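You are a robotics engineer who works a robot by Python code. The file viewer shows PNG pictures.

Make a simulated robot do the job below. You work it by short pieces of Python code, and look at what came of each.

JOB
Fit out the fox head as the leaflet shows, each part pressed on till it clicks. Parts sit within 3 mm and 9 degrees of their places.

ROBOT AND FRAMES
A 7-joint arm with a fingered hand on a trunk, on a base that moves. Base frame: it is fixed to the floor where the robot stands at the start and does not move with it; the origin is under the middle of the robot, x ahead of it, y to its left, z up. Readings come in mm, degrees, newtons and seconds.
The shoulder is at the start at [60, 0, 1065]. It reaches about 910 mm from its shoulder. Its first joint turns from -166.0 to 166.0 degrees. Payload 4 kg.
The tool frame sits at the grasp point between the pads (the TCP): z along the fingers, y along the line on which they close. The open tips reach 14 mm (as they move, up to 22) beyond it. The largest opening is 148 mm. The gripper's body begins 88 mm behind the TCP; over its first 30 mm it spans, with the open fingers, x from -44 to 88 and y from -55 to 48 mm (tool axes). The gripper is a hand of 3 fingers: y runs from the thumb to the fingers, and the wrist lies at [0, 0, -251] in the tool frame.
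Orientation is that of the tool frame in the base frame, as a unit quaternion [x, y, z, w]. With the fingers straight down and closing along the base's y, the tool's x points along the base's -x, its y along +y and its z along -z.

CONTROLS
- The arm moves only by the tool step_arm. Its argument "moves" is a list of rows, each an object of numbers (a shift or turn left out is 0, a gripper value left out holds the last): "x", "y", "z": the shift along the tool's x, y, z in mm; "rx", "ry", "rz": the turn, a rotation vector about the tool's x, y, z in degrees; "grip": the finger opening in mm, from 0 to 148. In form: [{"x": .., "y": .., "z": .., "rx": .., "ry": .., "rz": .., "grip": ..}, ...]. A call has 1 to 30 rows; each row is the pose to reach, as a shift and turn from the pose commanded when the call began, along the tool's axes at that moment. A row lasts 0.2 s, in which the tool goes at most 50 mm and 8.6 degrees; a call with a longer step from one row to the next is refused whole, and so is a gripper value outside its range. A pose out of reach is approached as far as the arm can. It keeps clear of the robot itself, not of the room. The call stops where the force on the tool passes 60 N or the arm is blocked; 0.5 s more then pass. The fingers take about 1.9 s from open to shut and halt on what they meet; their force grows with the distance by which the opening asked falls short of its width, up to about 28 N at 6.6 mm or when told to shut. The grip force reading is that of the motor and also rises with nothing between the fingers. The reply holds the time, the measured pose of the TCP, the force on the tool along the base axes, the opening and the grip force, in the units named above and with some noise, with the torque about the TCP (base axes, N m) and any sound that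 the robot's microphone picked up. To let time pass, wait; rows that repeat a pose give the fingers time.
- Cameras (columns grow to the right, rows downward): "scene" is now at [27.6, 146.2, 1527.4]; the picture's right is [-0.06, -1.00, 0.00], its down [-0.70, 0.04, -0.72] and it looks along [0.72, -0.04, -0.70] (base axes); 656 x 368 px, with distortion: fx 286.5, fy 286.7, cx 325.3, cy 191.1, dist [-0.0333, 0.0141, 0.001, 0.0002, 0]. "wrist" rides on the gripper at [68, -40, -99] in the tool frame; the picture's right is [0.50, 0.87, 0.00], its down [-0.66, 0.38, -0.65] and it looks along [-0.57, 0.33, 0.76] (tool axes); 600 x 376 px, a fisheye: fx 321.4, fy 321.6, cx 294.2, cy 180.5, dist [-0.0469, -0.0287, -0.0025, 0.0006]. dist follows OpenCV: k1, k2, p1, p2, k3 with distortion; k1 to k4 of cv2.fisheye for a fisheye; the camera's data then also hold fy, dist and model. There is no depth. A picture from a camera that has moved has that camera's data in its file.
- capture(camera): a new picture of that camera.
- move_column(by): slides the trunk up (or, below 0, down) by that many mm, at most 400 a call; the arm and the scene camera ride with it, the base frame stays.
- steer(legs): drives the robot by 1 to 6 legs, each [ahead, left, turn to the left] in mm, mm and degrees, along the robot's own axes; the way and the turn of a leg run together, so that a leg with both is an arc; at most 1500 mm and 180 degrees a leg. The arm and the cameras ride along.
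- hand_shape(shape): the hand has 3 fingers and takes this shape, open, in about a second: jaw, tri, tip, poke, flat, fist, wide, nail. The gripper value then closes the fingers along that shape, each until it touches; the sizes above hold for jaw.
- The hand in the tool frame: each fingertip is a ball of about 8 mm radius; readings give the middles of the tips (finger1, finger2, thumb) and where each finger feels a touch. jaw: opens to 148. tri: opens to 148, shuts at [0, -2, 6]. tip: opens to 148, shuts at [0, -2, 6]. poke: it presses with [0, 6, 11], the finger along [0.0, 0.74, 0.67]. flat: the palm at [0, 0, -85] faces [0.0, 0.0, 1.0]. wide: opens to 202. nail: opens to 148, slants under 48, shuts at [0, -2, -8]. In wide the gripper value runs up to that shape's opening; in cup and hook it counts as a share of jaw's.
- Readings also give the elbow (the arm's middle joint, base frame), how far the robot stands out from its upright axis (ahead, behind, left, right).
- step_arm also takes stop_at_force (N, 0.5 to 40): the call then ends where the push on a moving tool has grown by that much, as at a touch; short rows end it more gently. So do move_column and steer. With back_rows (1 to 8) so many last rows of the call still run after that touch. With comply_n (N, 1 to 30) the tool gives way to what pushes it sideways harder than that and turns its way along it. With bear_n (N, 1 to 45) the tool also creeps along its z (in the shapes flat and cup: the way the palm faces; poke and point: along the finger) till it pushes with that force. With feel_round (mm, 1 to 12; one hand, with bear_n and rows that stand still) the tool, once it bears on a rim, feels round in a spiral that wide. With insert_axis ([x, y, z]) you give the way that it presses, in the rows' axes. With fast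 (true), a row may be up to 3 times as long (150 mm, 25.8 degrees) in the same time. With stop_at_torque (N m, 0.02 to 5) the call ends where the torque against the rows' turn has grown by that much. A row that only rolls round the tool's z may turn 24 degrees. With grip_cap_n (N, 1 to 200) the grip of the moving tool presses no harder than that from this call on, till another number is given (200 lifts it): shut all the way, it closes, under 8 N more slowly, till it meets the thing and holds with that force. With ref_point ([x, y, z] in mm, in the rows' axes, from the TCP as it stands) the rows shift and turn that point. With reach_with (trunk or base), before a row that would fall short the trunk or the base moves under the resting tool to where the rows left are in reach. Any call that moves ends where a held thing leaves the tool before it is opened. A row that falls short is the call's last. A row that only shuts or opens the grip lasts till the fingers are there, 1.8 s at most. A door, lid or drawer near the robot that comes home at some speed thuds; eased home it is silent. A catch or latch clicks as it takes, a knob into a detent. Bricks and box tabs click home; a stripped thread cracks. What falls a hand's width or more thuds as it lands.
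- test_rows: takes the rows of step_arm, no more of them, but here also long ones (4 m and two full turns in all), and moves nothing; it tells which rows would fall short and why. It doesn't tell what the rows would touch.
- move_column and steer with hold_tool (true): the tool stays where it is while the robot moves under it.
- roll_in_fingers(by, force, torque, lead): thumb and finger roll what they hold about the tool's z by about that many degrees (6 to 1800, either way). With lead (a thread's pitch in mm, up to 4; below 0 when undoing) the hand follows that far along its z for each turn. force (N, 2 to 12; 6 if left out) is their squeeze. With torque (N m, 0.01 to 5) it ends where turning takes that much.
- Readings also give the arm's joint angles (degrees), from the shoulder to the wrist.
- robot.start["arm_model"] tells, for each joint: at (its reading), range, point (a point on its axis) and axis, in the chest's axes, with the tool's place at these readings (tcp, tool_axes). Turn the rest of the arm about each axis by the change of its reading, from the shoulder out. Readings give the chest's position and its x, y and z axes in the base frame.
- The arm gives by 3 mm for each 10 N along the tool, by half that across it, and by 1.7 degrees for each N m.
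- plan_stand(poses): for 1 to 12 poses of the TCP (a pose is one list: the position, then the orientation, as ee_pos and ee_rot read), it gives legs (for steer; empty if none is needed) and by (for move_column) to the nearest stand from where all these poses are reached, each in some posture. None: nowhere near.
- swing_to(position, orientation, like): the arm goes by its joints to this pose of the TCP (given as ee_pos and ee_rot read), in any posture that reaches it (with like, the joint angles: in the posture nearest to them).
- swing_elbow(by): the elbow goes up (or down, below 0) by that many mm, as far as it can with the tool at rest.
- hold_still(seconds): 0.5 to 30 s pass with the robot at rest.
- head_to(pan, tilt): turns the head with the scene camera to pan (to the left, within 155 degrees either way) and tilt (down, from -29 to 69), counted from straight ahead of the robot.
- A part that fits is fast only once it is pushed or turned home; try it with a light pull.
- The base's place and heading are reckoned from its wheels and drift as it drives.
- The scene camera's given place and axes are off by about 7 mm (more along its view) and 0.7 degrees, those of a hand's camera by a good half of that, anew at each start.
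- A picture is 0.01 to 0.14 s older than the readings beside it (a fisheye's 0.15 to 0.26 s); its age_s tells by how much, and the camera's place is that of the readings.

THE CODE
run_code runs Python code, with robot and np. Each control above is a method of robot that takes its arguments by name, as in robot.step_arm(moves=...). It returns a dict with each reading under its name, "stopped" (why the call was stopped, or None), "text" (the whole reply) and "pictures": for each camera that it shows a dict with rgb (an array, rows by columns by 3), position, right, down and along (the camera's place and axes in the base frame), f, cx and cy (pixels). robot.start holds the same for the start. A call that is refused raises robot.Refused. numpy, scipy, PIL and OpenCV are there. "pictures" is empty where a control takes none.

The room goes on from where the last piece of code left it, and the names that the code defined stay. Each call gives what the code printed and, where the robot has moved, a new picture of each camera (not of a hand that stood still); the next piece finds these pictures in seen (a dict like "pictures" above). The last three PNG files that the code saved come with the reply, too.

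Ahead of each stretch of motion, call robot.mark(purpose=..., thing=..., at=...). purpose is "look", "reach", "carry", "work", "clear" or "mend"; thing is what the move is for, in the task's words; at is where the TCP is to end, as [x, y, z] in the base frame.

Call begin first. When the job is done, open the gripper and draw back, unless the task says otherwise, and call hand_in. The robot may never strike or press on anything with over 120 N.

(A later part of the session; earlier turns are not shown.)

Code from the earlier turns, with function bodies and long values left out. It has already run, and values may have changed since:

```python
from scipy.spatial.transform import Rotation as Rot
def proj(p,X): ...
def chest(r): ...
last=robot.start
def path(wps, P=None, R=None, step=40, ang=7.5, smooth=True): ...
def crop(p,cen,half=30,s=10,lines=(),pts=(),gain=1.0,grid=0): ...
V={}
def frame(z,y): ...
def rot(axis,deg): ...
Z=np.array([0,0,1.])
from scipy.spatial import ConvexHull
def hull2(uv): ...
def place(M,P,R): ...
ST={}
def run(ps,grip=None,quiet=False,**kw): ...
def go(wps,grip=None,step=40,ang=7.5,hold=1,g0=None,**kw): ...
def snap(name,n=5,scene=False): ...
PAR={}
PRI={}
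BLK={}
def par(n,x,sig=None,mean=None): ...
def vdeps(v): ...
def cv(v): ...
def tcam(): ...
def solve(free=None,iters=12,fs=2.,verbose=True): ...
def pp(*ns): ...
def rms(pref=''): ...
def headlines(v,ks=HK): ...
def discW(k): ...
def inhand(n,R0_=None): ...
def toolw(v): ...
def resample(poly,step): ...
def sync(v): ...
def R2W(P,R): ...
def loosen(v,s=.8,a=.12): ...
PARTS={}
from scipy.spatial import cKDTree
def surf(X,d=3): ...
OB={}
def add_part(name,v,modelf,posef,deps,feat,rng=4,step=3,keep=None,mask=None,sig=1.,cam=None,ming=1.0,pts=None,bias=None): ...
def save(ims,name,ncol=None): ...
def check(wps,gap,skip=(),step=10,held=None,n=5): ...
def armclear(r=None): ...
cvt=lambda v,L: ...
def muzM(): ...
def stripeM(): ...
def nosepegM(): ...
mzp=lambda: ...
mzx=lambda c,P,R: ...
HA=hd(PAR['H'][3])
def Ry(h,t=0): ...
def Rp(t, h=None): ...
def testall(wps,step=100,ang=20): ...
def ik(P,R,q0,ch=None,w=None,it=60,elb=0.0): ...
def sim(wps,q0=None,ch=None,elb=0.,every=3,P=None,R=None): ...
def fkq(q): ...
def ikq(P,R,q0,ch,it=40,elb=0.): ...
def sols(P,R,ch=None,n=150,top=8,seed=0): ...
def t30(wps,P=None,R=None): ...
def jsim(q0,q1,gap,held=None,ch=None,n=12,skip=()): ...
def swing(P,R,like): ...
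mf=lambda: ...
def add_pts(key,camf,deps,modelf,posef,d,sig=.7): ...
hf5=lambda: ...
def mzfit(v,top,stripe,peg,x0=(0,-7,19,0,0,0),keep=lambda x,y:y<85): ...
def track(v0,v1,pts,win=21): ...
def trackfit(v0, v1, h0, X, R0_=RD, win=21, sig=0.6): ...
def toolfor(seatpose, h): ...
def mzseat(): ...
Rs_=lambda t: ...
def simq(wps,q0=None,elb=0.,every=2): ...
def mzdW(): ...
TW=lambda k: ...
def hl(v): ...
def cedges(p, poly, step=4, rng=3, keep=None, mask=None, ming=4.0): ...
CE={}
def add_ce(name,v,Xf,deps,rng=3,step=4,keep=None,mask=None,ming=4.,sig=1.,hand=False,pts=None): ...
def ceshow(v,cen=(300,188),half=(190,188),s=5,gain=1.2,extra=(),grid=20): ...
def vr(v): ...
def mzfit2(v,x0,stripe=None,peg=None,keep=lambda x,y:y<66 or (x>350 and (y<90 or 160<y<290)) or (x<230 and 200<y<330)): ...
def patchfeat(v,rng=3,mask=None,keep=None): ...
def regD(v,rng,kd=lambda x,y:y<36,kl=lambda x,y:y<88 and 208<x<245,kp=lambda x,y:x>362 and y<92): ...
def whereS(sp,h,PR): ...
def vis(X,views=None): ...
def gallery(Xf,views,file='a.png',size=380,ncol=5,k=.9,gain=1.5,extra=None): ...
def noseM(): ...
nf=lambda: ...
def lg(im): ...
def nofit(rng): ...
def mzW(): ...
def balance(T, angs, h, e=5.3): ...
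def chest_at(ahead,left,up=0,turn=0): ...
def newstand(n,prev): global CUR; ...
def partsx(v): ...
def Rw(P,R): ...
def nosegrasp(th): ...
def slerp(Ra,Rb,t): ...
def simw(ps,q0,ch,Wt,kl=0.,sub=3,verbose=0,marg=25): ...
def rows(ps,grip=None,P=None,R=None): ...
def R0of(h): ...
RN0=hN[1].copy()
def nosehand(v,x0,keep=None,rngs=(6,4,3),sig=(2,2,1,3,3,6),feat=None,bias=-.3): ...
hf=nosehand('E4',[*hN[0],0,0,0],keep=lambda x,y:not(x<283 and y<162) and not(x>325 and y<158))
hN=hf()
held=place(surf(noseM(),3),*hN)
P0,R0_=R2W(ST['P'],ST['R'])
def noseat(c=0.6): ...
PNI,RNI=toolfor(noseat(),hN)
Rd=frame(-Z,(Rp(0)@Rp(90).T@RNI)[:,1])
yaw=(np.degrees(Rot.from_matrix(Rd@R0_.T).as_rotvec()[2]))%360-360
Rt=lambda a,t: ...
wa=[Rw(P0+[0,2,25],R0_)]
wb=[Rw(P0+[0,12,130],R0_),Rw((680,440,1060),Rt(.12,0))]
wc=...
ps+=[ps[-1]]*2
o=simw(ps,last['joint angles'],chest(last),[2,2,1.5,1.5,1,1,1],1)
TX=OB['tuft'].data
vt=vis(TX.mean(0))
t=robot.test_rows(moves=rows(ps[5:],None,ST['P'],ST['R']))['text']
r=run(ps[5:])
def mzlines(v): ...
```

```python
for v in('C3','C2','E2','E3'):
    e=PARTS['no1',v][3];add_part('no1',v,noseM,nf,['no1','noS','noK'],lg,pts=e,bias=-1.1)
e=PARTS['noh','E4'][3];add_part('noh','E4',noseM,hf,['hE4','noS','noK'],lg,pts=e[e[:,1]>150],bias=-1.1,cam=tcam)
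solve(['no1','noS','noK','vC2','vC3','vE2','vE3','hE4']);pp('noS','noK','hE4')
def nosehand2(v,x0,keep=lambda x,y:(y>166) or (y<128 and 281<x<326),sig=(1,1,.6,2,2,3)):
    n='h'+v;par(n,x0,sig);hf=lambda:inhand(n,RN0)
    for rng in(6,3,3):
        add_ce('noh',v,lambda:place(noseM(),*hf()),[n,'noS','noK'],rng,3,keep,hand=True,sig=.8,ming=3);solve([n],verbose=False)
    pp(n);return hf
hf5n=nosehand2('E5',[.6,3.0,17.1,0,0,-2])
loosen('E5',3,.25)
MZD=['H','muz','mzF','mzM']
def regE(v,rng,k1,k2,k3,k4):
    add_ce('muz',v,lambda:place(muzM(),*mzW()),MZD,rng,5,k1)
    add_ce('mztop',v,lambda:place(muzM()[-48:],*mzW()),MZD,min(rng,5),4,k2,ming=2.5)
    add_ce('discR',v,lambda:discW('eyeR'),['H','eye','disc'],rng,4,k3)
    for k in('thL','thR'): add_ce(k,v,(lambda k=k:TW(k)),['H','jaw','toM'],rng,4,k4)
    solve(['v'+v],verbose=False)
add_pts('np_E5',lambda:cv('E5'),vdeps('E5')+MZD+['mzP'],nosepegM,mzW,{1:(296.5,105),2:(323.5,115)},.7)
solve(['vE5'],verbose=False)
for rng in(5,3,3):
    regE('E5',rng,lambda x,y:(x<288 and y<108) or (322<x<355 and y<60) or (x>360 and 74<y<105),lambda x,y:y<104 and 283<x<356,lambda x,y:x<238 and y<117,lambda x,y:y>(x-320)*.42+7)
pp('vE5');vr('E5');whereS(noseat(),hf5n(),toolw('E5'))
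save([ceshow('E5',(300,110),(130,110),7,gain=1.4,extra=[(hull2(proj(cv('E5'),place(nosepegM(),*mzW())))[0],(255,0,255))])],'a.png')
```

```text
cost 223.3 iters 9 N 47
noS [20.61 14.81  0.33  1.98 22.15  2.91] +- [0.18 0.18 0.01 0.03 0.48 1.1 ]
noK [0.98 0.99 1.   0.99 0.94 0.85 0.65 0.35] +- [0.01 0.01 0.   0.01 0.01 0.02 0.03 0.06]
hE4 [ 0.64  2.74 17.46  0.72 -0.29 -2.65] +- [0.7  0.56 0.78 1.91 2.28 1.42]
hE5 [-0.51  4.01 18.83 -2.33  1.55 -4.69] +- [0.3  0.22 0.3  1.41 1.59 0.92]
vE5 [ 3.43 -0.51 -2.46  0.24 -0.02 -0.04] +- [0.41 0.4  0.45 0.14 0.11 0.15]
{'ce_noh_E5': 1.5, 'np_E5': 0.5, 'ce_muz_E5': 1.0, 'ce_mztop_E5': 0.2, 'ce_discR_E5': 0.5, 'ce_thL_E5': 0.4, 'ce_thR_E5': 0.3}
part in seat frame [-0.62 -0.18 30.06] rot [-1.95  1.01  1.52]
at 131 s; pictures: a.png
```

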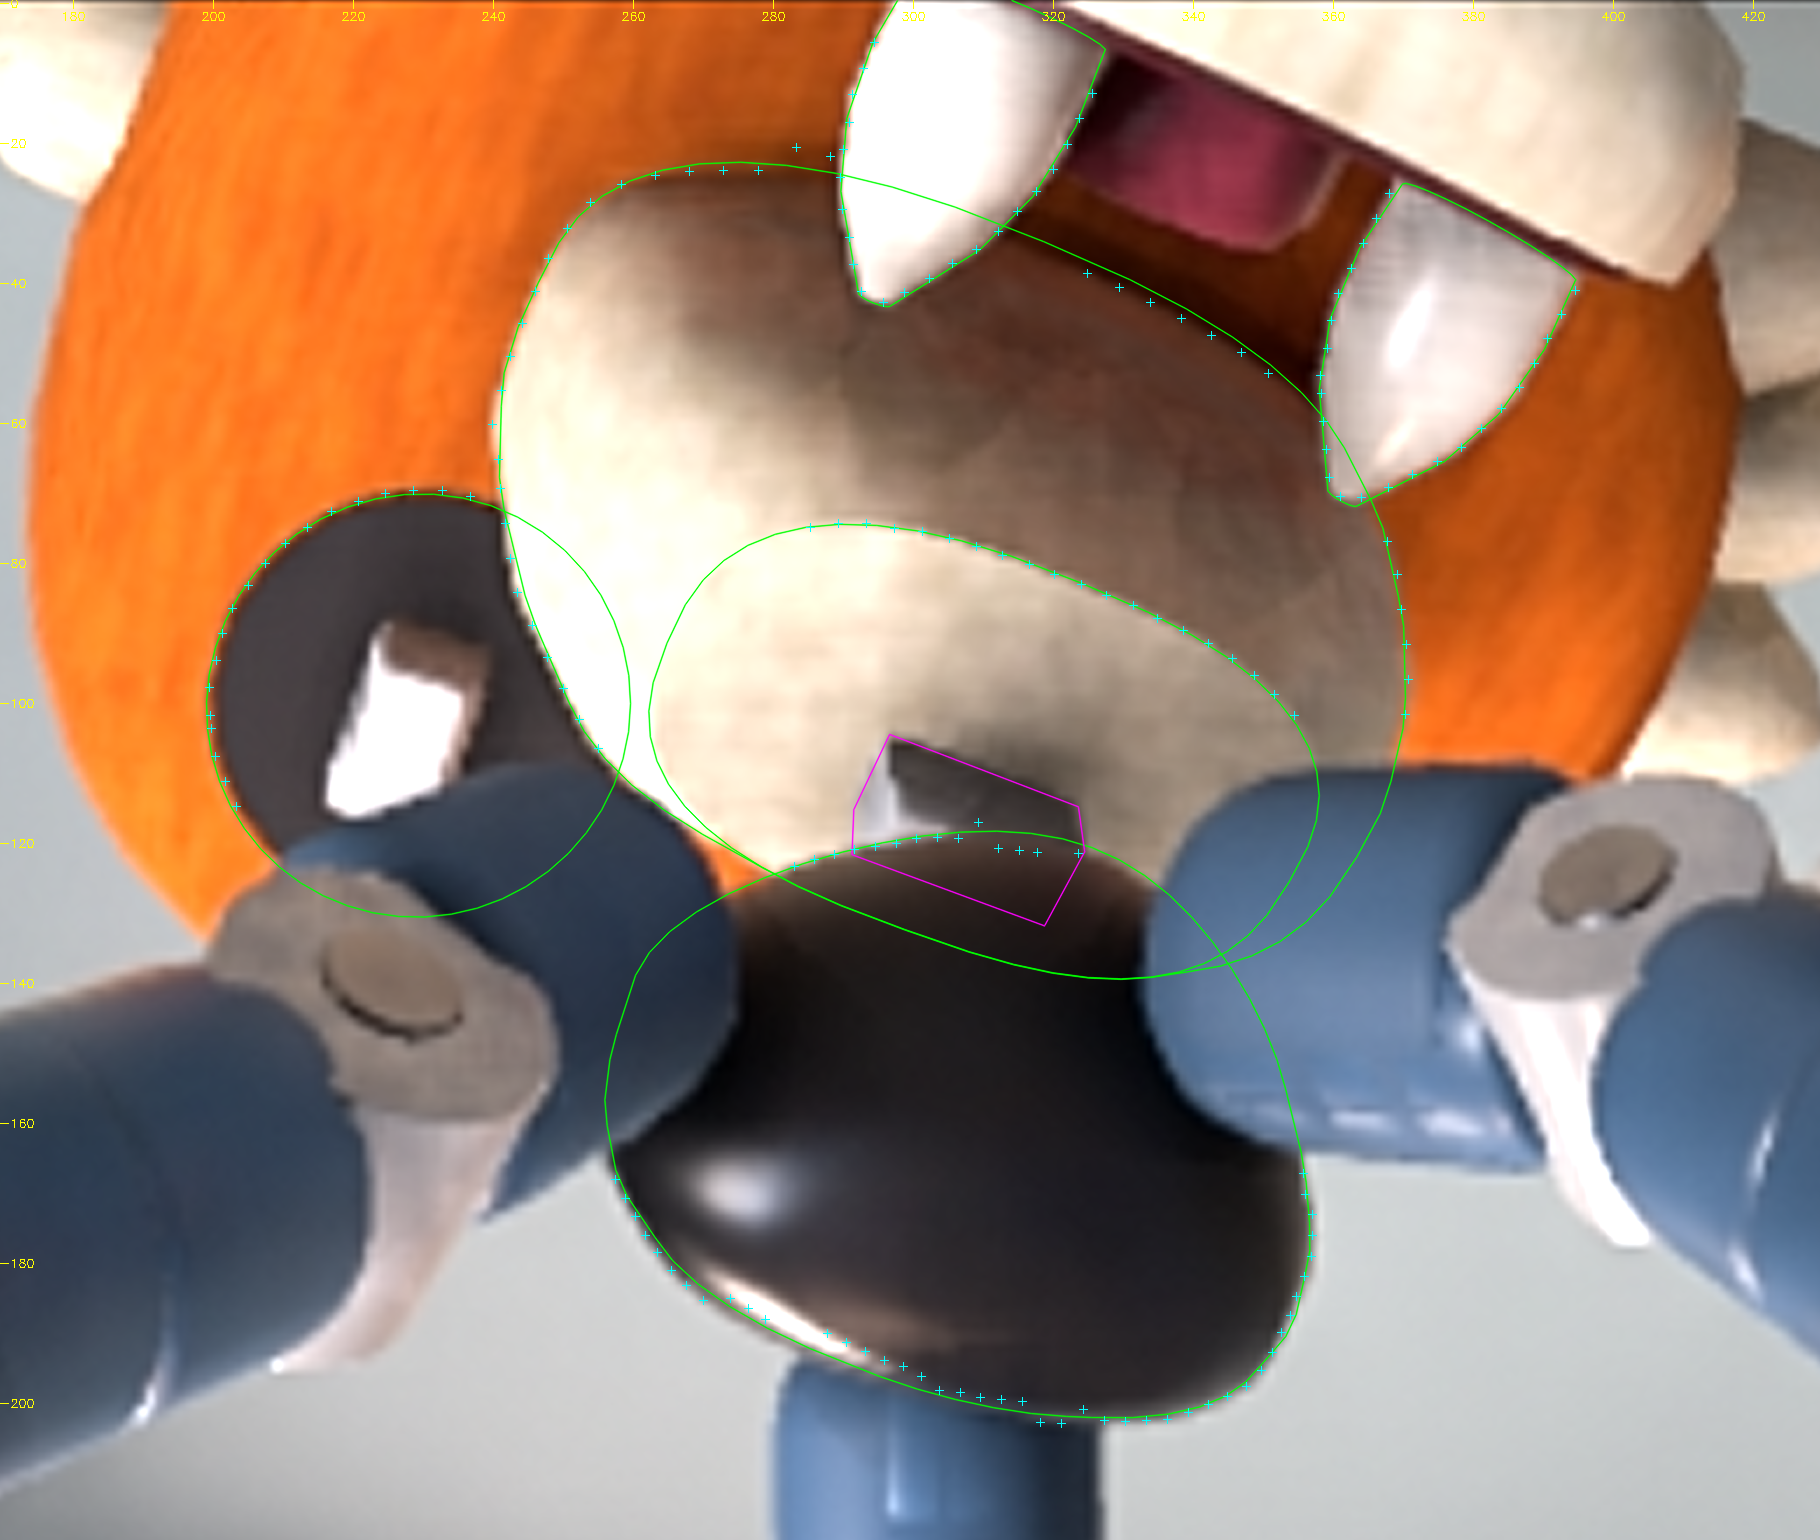

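```python
e=CE['E5','noh'][2];e=e[~((e[:,1]>150)&(e[:,0]>271)&(e[:,0]<326))&~((e[:,1]<150)&(e[:,0]>307))]
e=np.vstack([e,[(271.7,187),(279.6,192),(288.1,195.9),(298.1,199.2),(308.1,201.6),(318,203),(312.4,119.6),(321,120.8)]])
add_ce('noh','E5',lambda:place(noseM(),*hf5n()),['hE5','noS','noK'],pts=e,hand=True,sig=.6)
for v in('C3','C2','E2','E3'):
    e=PARTS['no1',v][3];c=cv(v);base=proj(c,place(noseM()[:48],*nf()));d=cKDTree(resample(np.vstack([base,base[:1]]),.5)[0]).query(e)[0]
    add_part('no1',v,noseM,nf,['no1','noS','noK'],lg,pts=e[d>2.5],bias=-1.1)
    add_part('no1b',v,noseM,nf,['no1','noS','noK'],lg,pts=e[d<=2.5],bias=.3,sig=3)
BLK['same45']=(['hE4','hE5'],lambda:(PAR['hE4']-PAR['hE5'])/[.4,.4,.3,1,1,1.5])
PRI['hE4']=(np.array([.4,3.3,17.2,0,0,0]),np.array([1.5,1.5,.7,1.5,1.5,5]));PRI.pop('hE5')
solve(['no1','noS','noK','vC2','vC3','vE2','vE3','hE4','hE5']);pp('no1','noS','noK','hE4','hE5');vr('E5');vr('E4');rms('p_no1')
whereS(noseat(),hf5n(),toolw('E5'))
r=last;T=np.array(r['fingertips']);h=hf5n();NT=cKDTree(surf(noseM(),.5));print('tips to surface',NT.query((T-h[0])@h[1])[0],(np.array(r['touch'])-h[0])@h[1])
save([ceshow('E5',(305,150),(70,70),10,gain=1.6)],'a.png')
```

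```text
cost 136.0 iters 5 N 53
no1 [691.92 457.19  97.39] +- [0.14 0.12 0.54]
noS [20.72 14.54  0.31  1.97 21.91  1.27] +- [0.2  0.2  0.02 0.04 0.44 0.88]
noK [0.98 0.99 1.   0.99 0.93 0.84 0.67 0.4 ] +- [0.01 0.01 0.   0.01 0.01 0.01 0.02 0.05]
hE4 [ 0.9   2.4  16.35  0.66  0.34 -3.02] +- [0.37 0.28 0.43 1.12 1.3  0.99]
hE5 [ 0.56  2.43 15.9   1.02  1.1  -2.98] +- [0.35 0.25 0.43 1.23 1.54 0.94]
{'np_E5': 0.5, 'ce_muz_E5': 1.0, 'ce_mztop_E5': 0.2, 'ce_discR_E5': 0.5, 'ce_thL_E5': 0.4, 'ce_thR_E5': 0.3, 'ce_noh_E5': 0.7}
{'p_noh_E4': 0.3}
{'p_no1_C1': 0.4, 'p_no1_D2': 0.6, 'p_no1_D1': 0.3, 'p_no1_W2': 0.4, 'p_no1_W0': 0.3, 'p_no1_SD0': 0.4, 'p_no1_C3': 0.2, 'p_no1b_C3': 0.4, 'p_no1_C2': 0.4, 'p_no1b_C2': 0.4, 'p_no1_E2': 0.3, 'p_no1b_E2': 0.4, 'p_no1_E3': 0.4, 'p_no1b_E3': 0.4}
part in seat frame [ 0.74 -1.4  33.03] rot [-1.81 -2.37 -0.17]
tips to surface [5.37 6.43 5.33] [[ -7.76 -11.78   9.98]
 [ -5.94  14.79  10.51]
 [ 18.95   0.22   8.41]]
at 131 s; pictures: a.png
```

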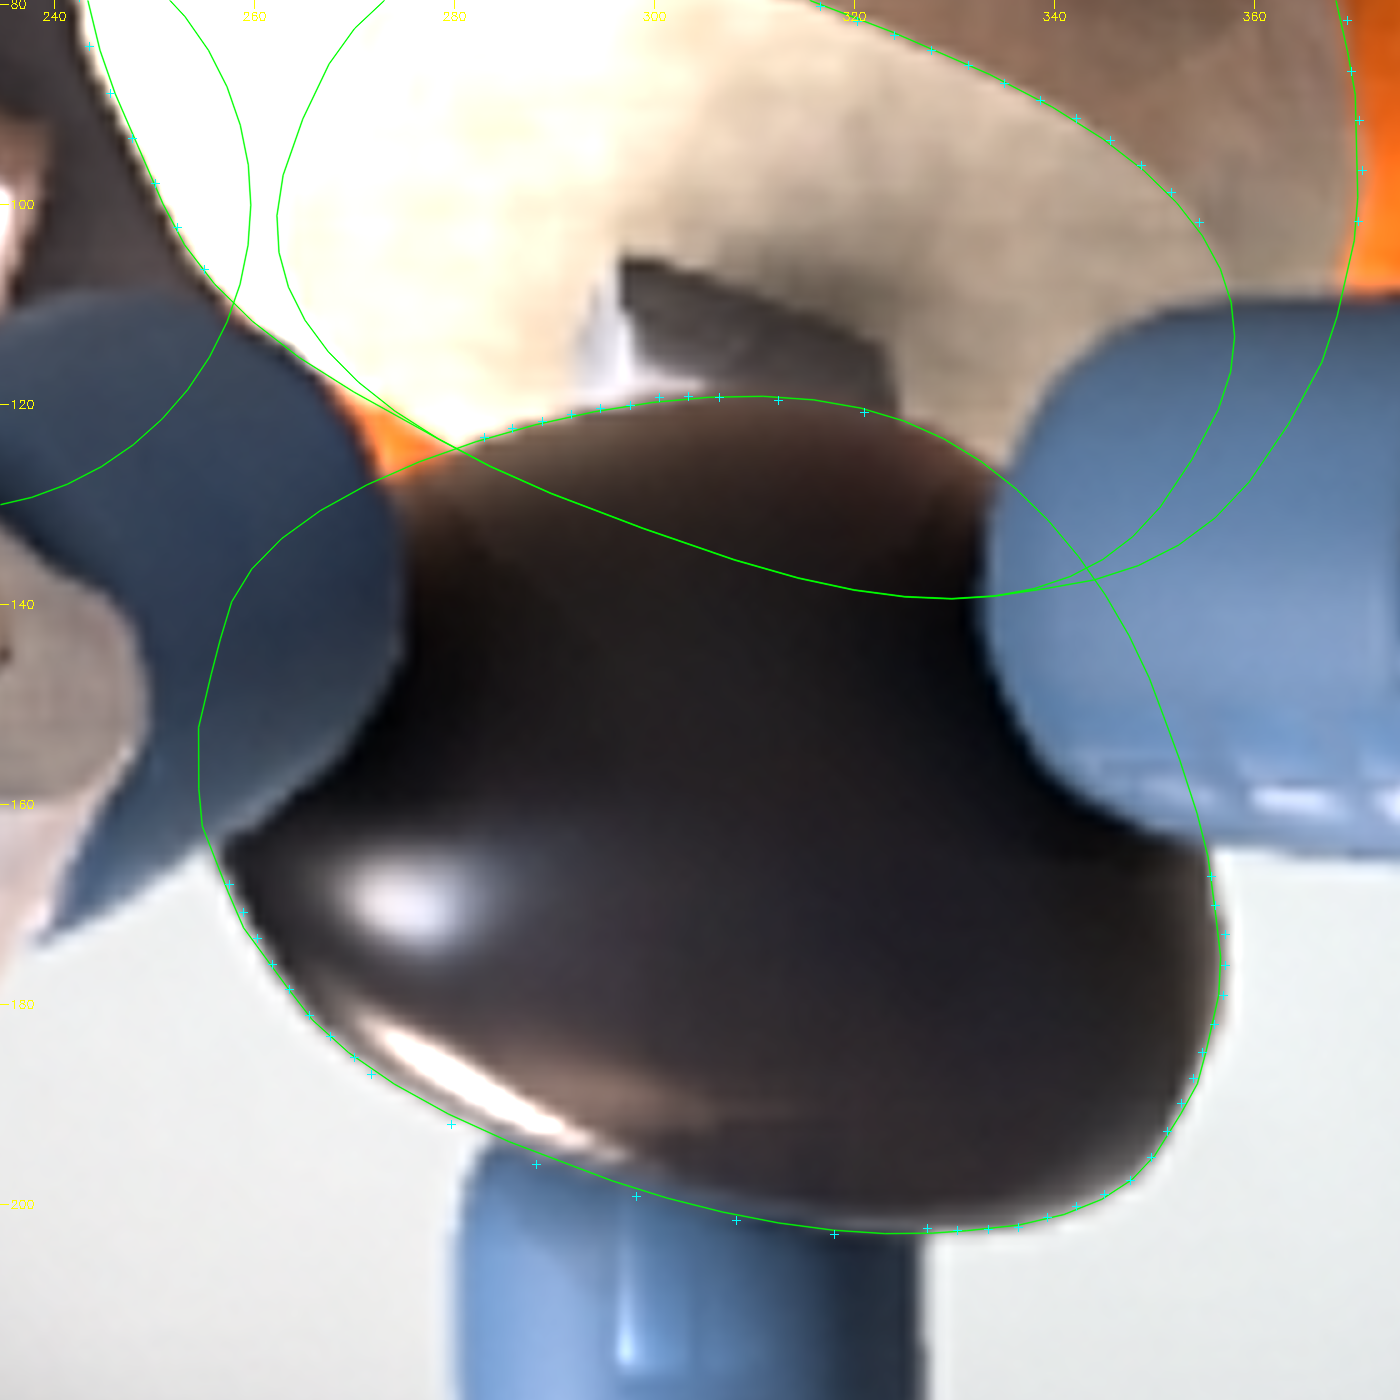

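```python
def sd3(Mf):
    h=ConvexHull(Mf());return h.equations
def add_touch(key,n,R0_,Mf,tips,e=5.6,sig=.5):
    eq=sd3(Mf);tips=np.array(tips,float)
    def f():
        P,R=inhand(n,R0_);d=(((tips-P)@R)@eq[:,:3].T+eq[:,3]).max(1);return np.r_[(d-d.mean())/sig,(d.mean()-e)/1.]
    BLK[key]=([n],f)
add_touch('touch_E5','hE5',RN0,noseM,np.mean([[[18.5,9.8,4.5],[-19,11.1,5.1],[0,-22.7,4.9]],last['fingertips']],0))
PRI['hE4']=(np.array([.4,3.3,17.2,0,0,0]),np.array([1.5,1.5,.5,.7,.7,5]))
solve(['no1','noS','noK','vC2','vC3','vE2','vE3','hE4','hE5']);pp('noS','hE4','hE5');vr('E5')
whereS(noseat(),hf5n(),toolw('E5'))
sync('E5')
PNI,RNI=toolfor(noseat(),hf5n());held=place(surf(noseM(),2),*hf5n())
w=[Rw(PNI-HA*12,RNI)]
check(w+[Rw(PNI,RNI)],33,step=3,held=held,n=7)
r=go(w,step=7,hold=3);print(r['touch'])
snap('E6',6)
save([crop(V['E6']['p'],(300,110),(130,110),7,mzlines('E6')+headlines('E6',['eyeL','eyeR'])+[(hull2(proj(tcam(),place(noseM(),*hf5n())))[0],(255,0,0))],grid=20,gain=1.4)],'a.png',1)
```

```text
cost 138.0 iters 10 N 53
noS [20.81 14.61  0.31  1.97 21.92  1.18] +- [0.19 0.19 0.02 0.04 0.45 0.87]
hE4 [ 0.57  2.63 16.71  0.04  0.07 -3.45] +- [0.27 0.22 0.33 0.64 0.67 0.81]
hE5 [ 0.22  2.65 16.27  0.16  0.66 -3.48] +- [0.24 0.17 0.31 0.95 1.11 0.73]
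{'np_E5': 0.5, 'ce_muz_E5': 1.0, 'ce_mztop_E5': 0.2, 'ce_discR_E5': 0.5, 'ce_thL_E5': 0.4, 'ce_thR_E5': 0.3, 'ce_noh_E5': 0.7, 'touch_E5': 0.5}
part in seat frame [ 0.58 -1.05 32.66] rot [-1.29 -1.55  0.33]
11 [(0.0, 'Hmuzzle', 'held', 10), (0.0, 'Hpeg_nose', 'held', 10), (1.4, 'muzzle', 'f10', 10), (9.0, 'peg_nose', 'f10', 10), (12.8, 'toothL', 'f10', 10), (20.1, 'HtoothL', 'held', 10), (20.1, 'HtoothR', 'held', 10)]
{'stopped': None, 'ee_pos': [680.8, -124.3, 967.3], 'ee_rot': [-0.011, 0.702, 0.102, 0.704], 'ft_force': [-1.2, -1.1, 1.4], 'ft_torque': [-0.02, -0.07, -0.01], 'finger_gap': 32.5, 'gripper_force': 7.9, 'joint angles': [-65.6, -68.1, -127.8, 108.0, -104.1, -45.3, -62.0], 'elbow': [193.1, -83.4, 1173.3]}
['mean force: [-1.28, 0.05, 0.56]', 'touch: [[13.1, 9.2, 6.5], [-14.2, 10.0, 5.8], [-2.0, -16.5, 7.3]]', "joints allow a turn about the tool's z of: [230.0, -120.0]"]
err [ 2.32 -0.89  3.42] [ 0.05 -0.12  0.15] tips [[17.7, 11.7, 4.1], [-19.0, 11.1, 5.1], [0.1, -21.5, 5.1]]
[[13.1, 9.2, 6.5], [-14.2, 10.0, 5.8], [-2.0, -16.5, 7.3]]
at 132 s; pictures: scene, wrist, a.png
```

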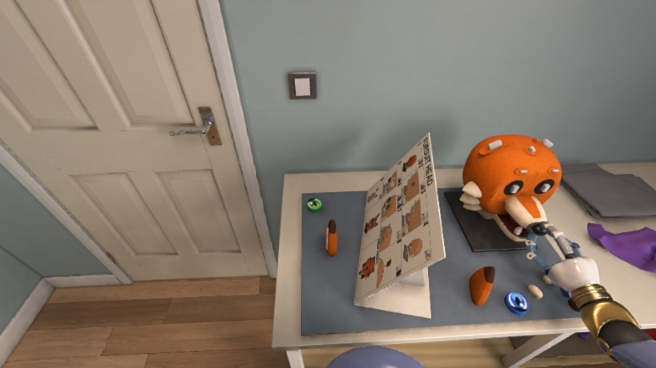

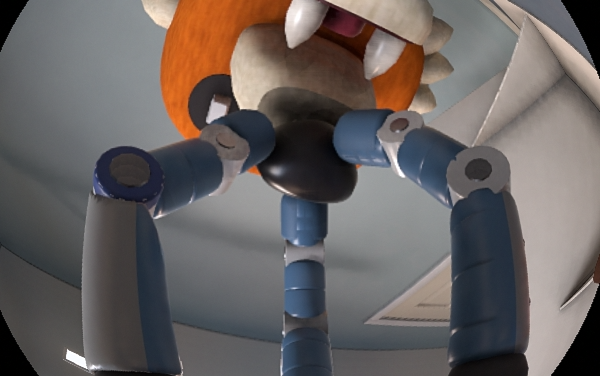

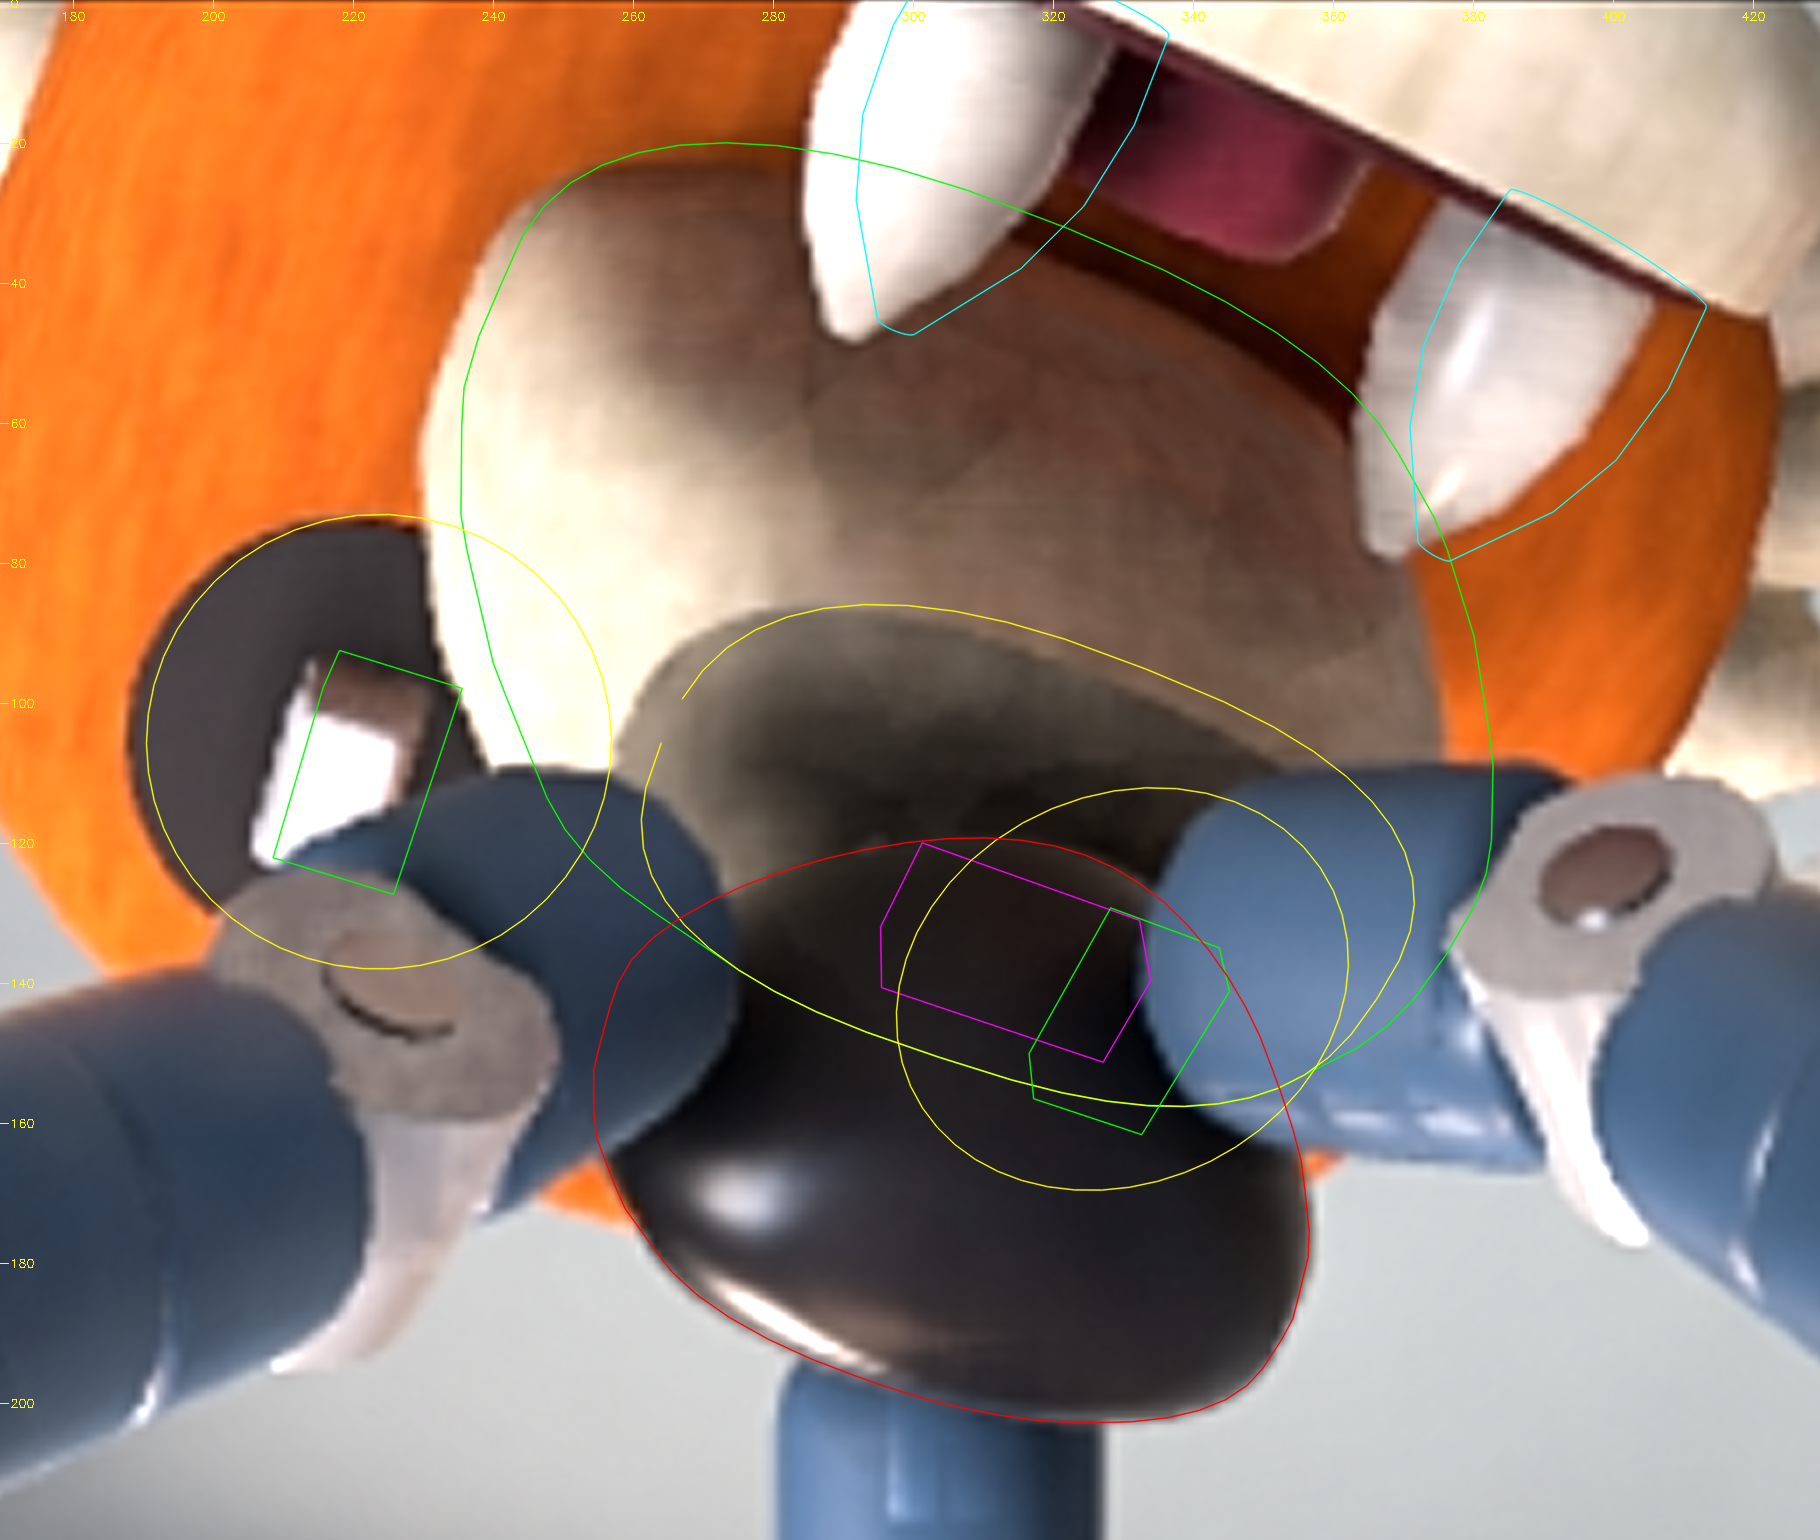

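```python
loosen('E6',3,.25);PAR['vE6'][:]=[3.3,-.5,-2,.2,0,0]
for rng in(5,3,3):
    regE('E6',rng,lambda x,y:(x<262 and y<105) or (x>365 and 84<y<105),lambda x,y:y<107 and 260<x<345,lambda x,y:x<226 and y<125,lambda x,y:y>(x-320)*.42+7)
pp('vE6')
par('hE6',PAR['hE5'].copy(),[.8,.8,.5,1.5,1.5,3]);hf6n=lambda:inhand('hE6',RN0)
for rng in(4,3):
    add_ce('noh','E6',lambda:place(noseM(),*hf6n()),['hE6','noS','noK'],rng,2.5,lambda x,y:(y>167 and not 271<x<326) or (y<128 and 279<x<297),hand=True,sig=.7,ming=1.5)
    add_touch('touch_E6','hE6',RN0,noseM,last['fingertips'],sig=.7);solve(['hE6'],verbose=False)
pp('hE6');vr('E6')
whereS(noseat(),hf6n(),toolw('E6'));print(toolw('E6')[0],R2W(ST['P'],ST['R'])[0],PNI-HA*12)
save([ceshow('E6',(300,110),(130,110),7,gain=1.8,extra=[(hull2(proj(cv('E6'),place(nosepegM(),*mzW())))[0],(255,0,255))])],'a.png')
```

```text
vE6 [ 3.38  0.4  -1.83  0.02 -0.04 -0.06] +- [0.33 0.35 0.36 0.14 0.11 0.14]
hE6 [ 0.21  2.74 16.3  -0.3   0.85 -4.54] +- [0.25 0.18 0.26 1.07 1.33 0.67]
{'ce_muz_E6': 0.6, 'ce_mztop_E6': 0.2, 'ce_discR_E6': 0.2, 'ce_thL_E6': 0.4, 'ce_thR_E6': 0.4, 'touch_E6': 0.6, 'ce_noh_E6': 0.9}
part in seat frame [-1.57  1.34 11.41] rot [-0.01  0.55  1.06]
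[ 678.35 -121.74  965.24] [ 680.36 -124.16  967.38] [ 678.03 -123.28  963.96]
at 132 s; pictures: a.png
```

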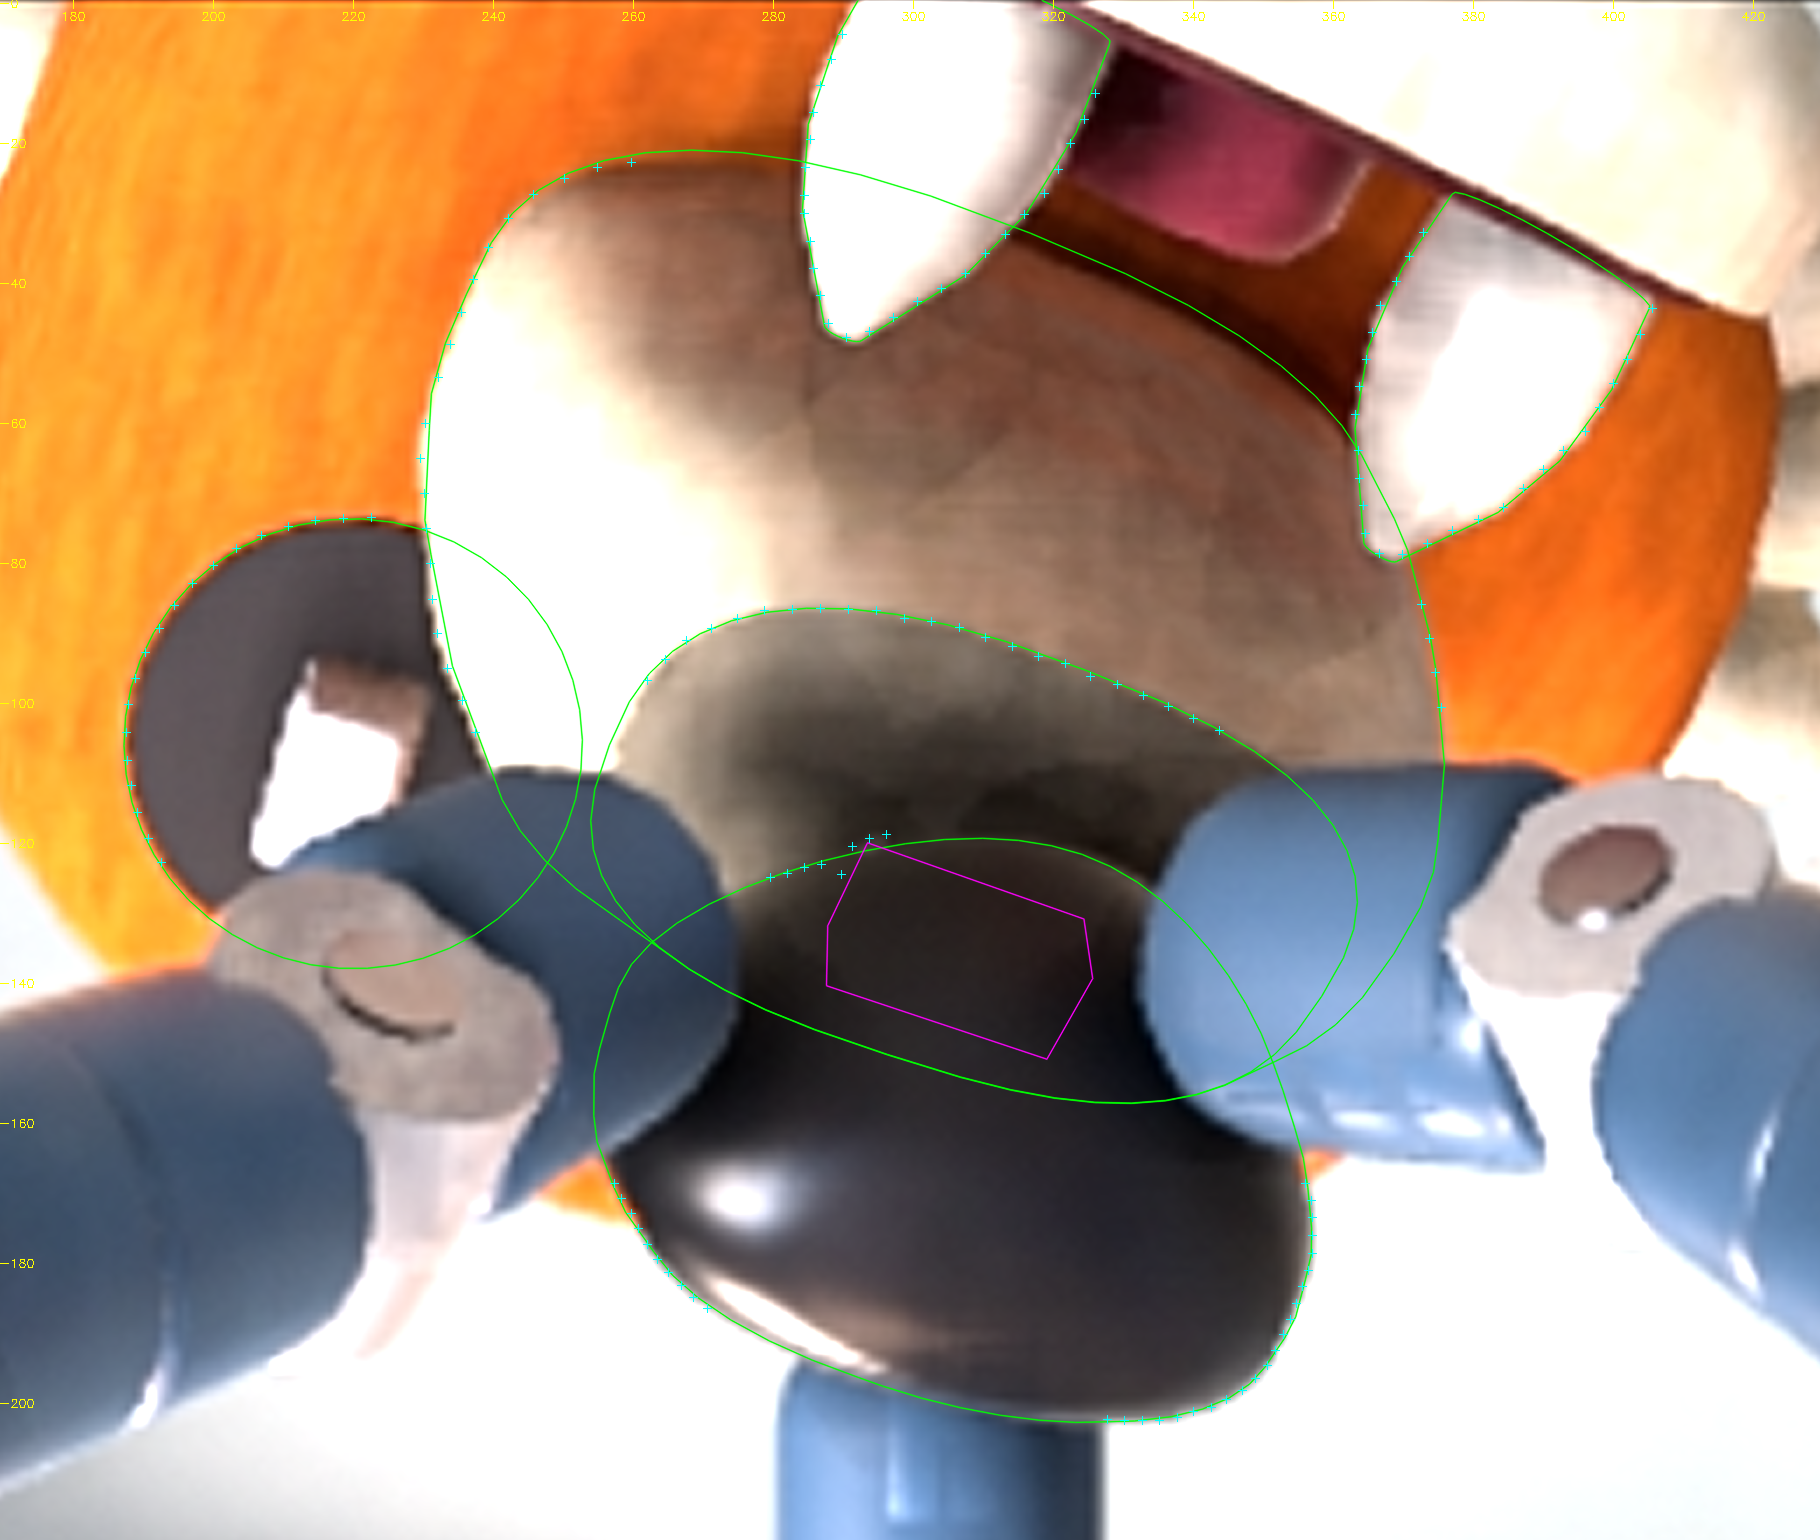

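```python
sync('E6')
PNI,RNI=toolfor(noseat(),hf6n())
robot.mark(purpose='work',thing='nose',at=PNI.tolist())
ps=[Rw(PNI-HA*d,RNI) for d in(12.2,11.5,10,8,6,4,2,1,0)]
r=run(ps,stop_at_force=4);print(r['touch'],r['ft_force'])
snap('E7',6)
loosen('E7',3,.25);PAR['vE7'][:]=PAR['vE6']
for rng in(7,4,3):
    regE('E7',rng,lambda x,y:(x<262 and y<105) or (x>365 and 90<y<105),lambda x,y:y<107 and 260<x<325,lambda x,y:x<220 and y<125,lambda x,y:y>(x-320)*.42+10)
pp('vE7');whereS(noseat(),hf6n(),toolw('E7'))
save([ceshow('E7',(300,110),(130,110),7,gain=1.8,extra=[(hull2(proj(tcam(),place(noseM(),*hf6n())))[0],(255,0,0))])],'a.png')
```

```text
{'stopped': "stopped in row 5: the force on the tool changed by as much as was asked; the commanded pose now lies on the row's line, as far along as the tool got", 'ee_pos': [682.8, -124.7, 966.9], 'ee_rot': [0.0, 0.702, 0.109, 0.703], 'ft_force': [-1.4, -1.8, -1.8], 'ft_torque': [0.04, 0.01, -0.02], 'finger_gap': 32.5, 'gripper_force': 8.0, 'joint angles': [-65.6, -68.3, -127.6, 108.1, -103.5, -44.9, -61.3], 'elbow': [197.3, -88.2, 1169.1]}
['touch: [[12.9, 9.2, 6.0], [-14.5, 9.7, 5.4], [-1.7, -17.5, 6.0]]', "joints allow a turn about the tool's z of: [230.0, -120.0]", "stopped in row 5: the force on the tool changed by as much as was asked; the commanded pose now lies on the row's line, as far along as the tool got"]
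err [-7.8  -3.38  2.87] [0.25 0.04 0.13] tips [[17.8, 10.5, 3.8], [-19.0, 11.1, 5.1], [-0.5, -21.6, 4.8]]
[[12.9, 9.2, 6.0], [-14.5, 9.7, 5.4], [-1.7, -17.5, 6.0]] [-1.4, -1.8, -1.8]
vE7 [ 3.32 -0.1  -2.25  0.03 -0.05  0.07] +- [0.34 0.36 0.38 0.15 0.11 0.15]
part in seat frame [-0.35  0.22  9.79] rot [-0.03  0.13 -0.34]
at 134 s; pictures: scene, wrist, a.png
```

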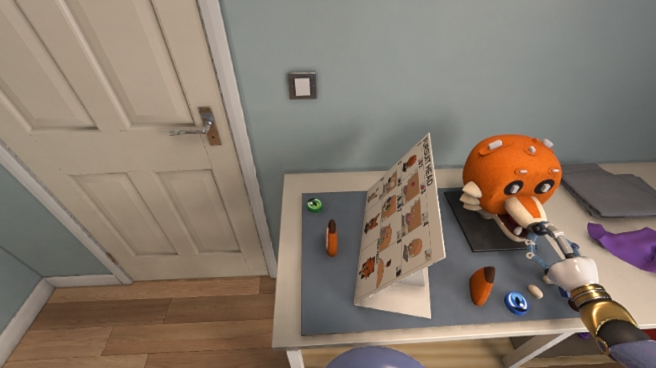

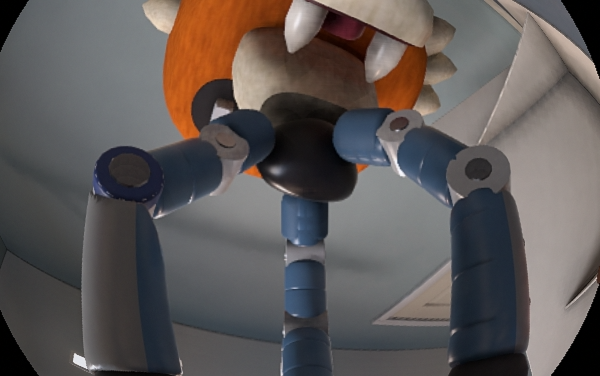

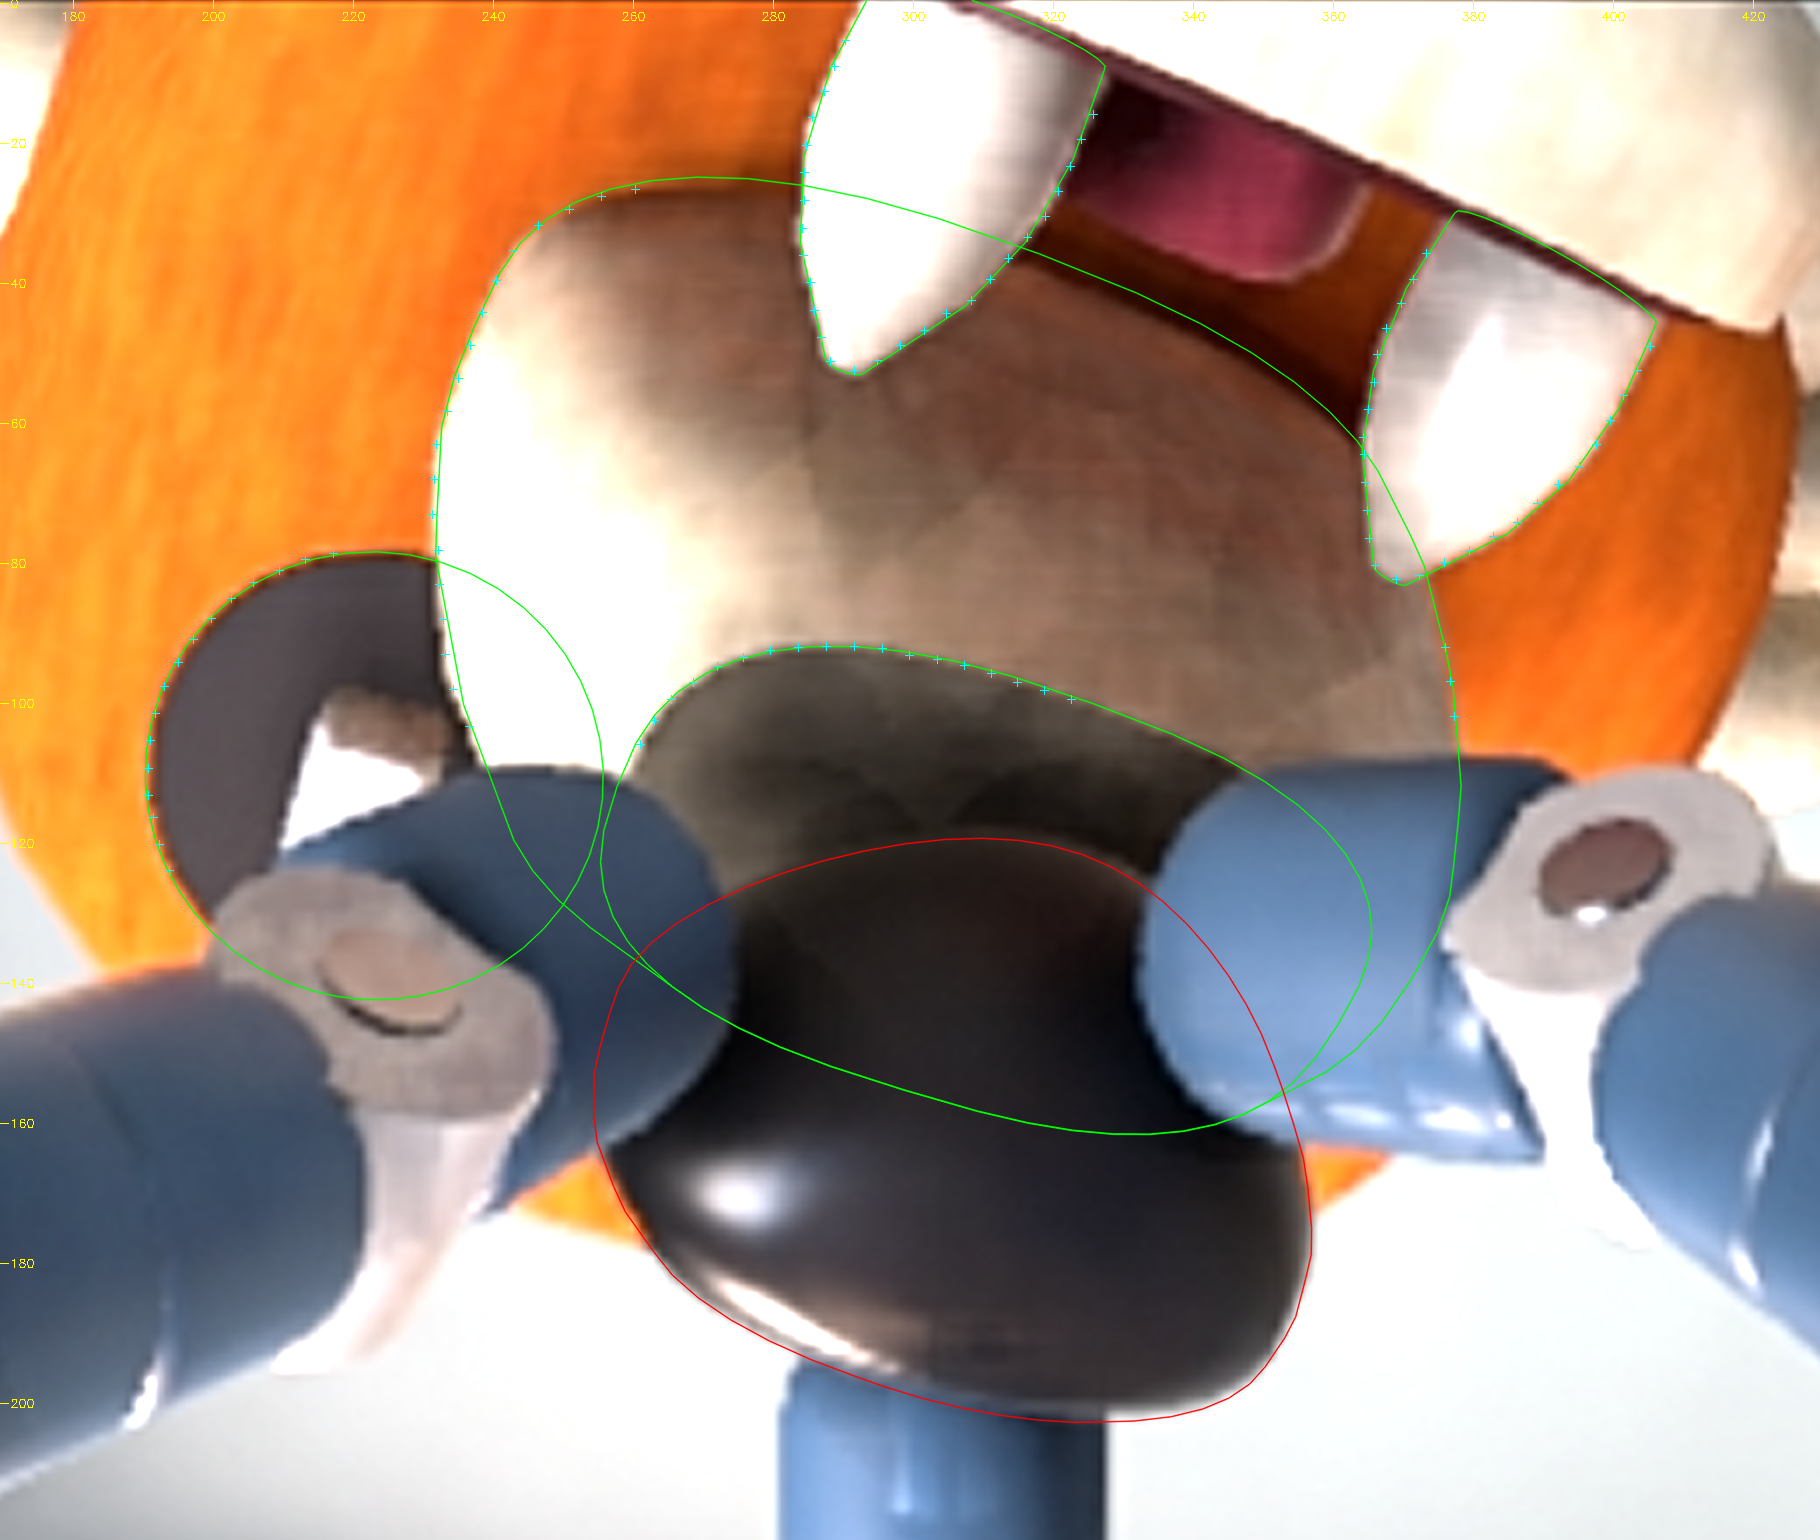

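```python
def fnow(n=12):
    rs=[robot.capture(camera='wrist') for _ in range(n)]
    if 'ft_force' not in rs[0]: print(rs[0].keys());return
    F=np.array([r['ft_force'] for r in rs]);T=np.array([r['ft_torque'] for r in rs]);print('F',F.mean(0),'sd',F.std(0),'T',T.mean(0),rs[0]['time_s'],rs[-1]['time_s']);return F.mean(0)
F=fnow()
```

```text
dict_keys(['stopped', 'text', 'taken', 'pictures'])
at 134 s; pictures: none, as the robot has not moved
```

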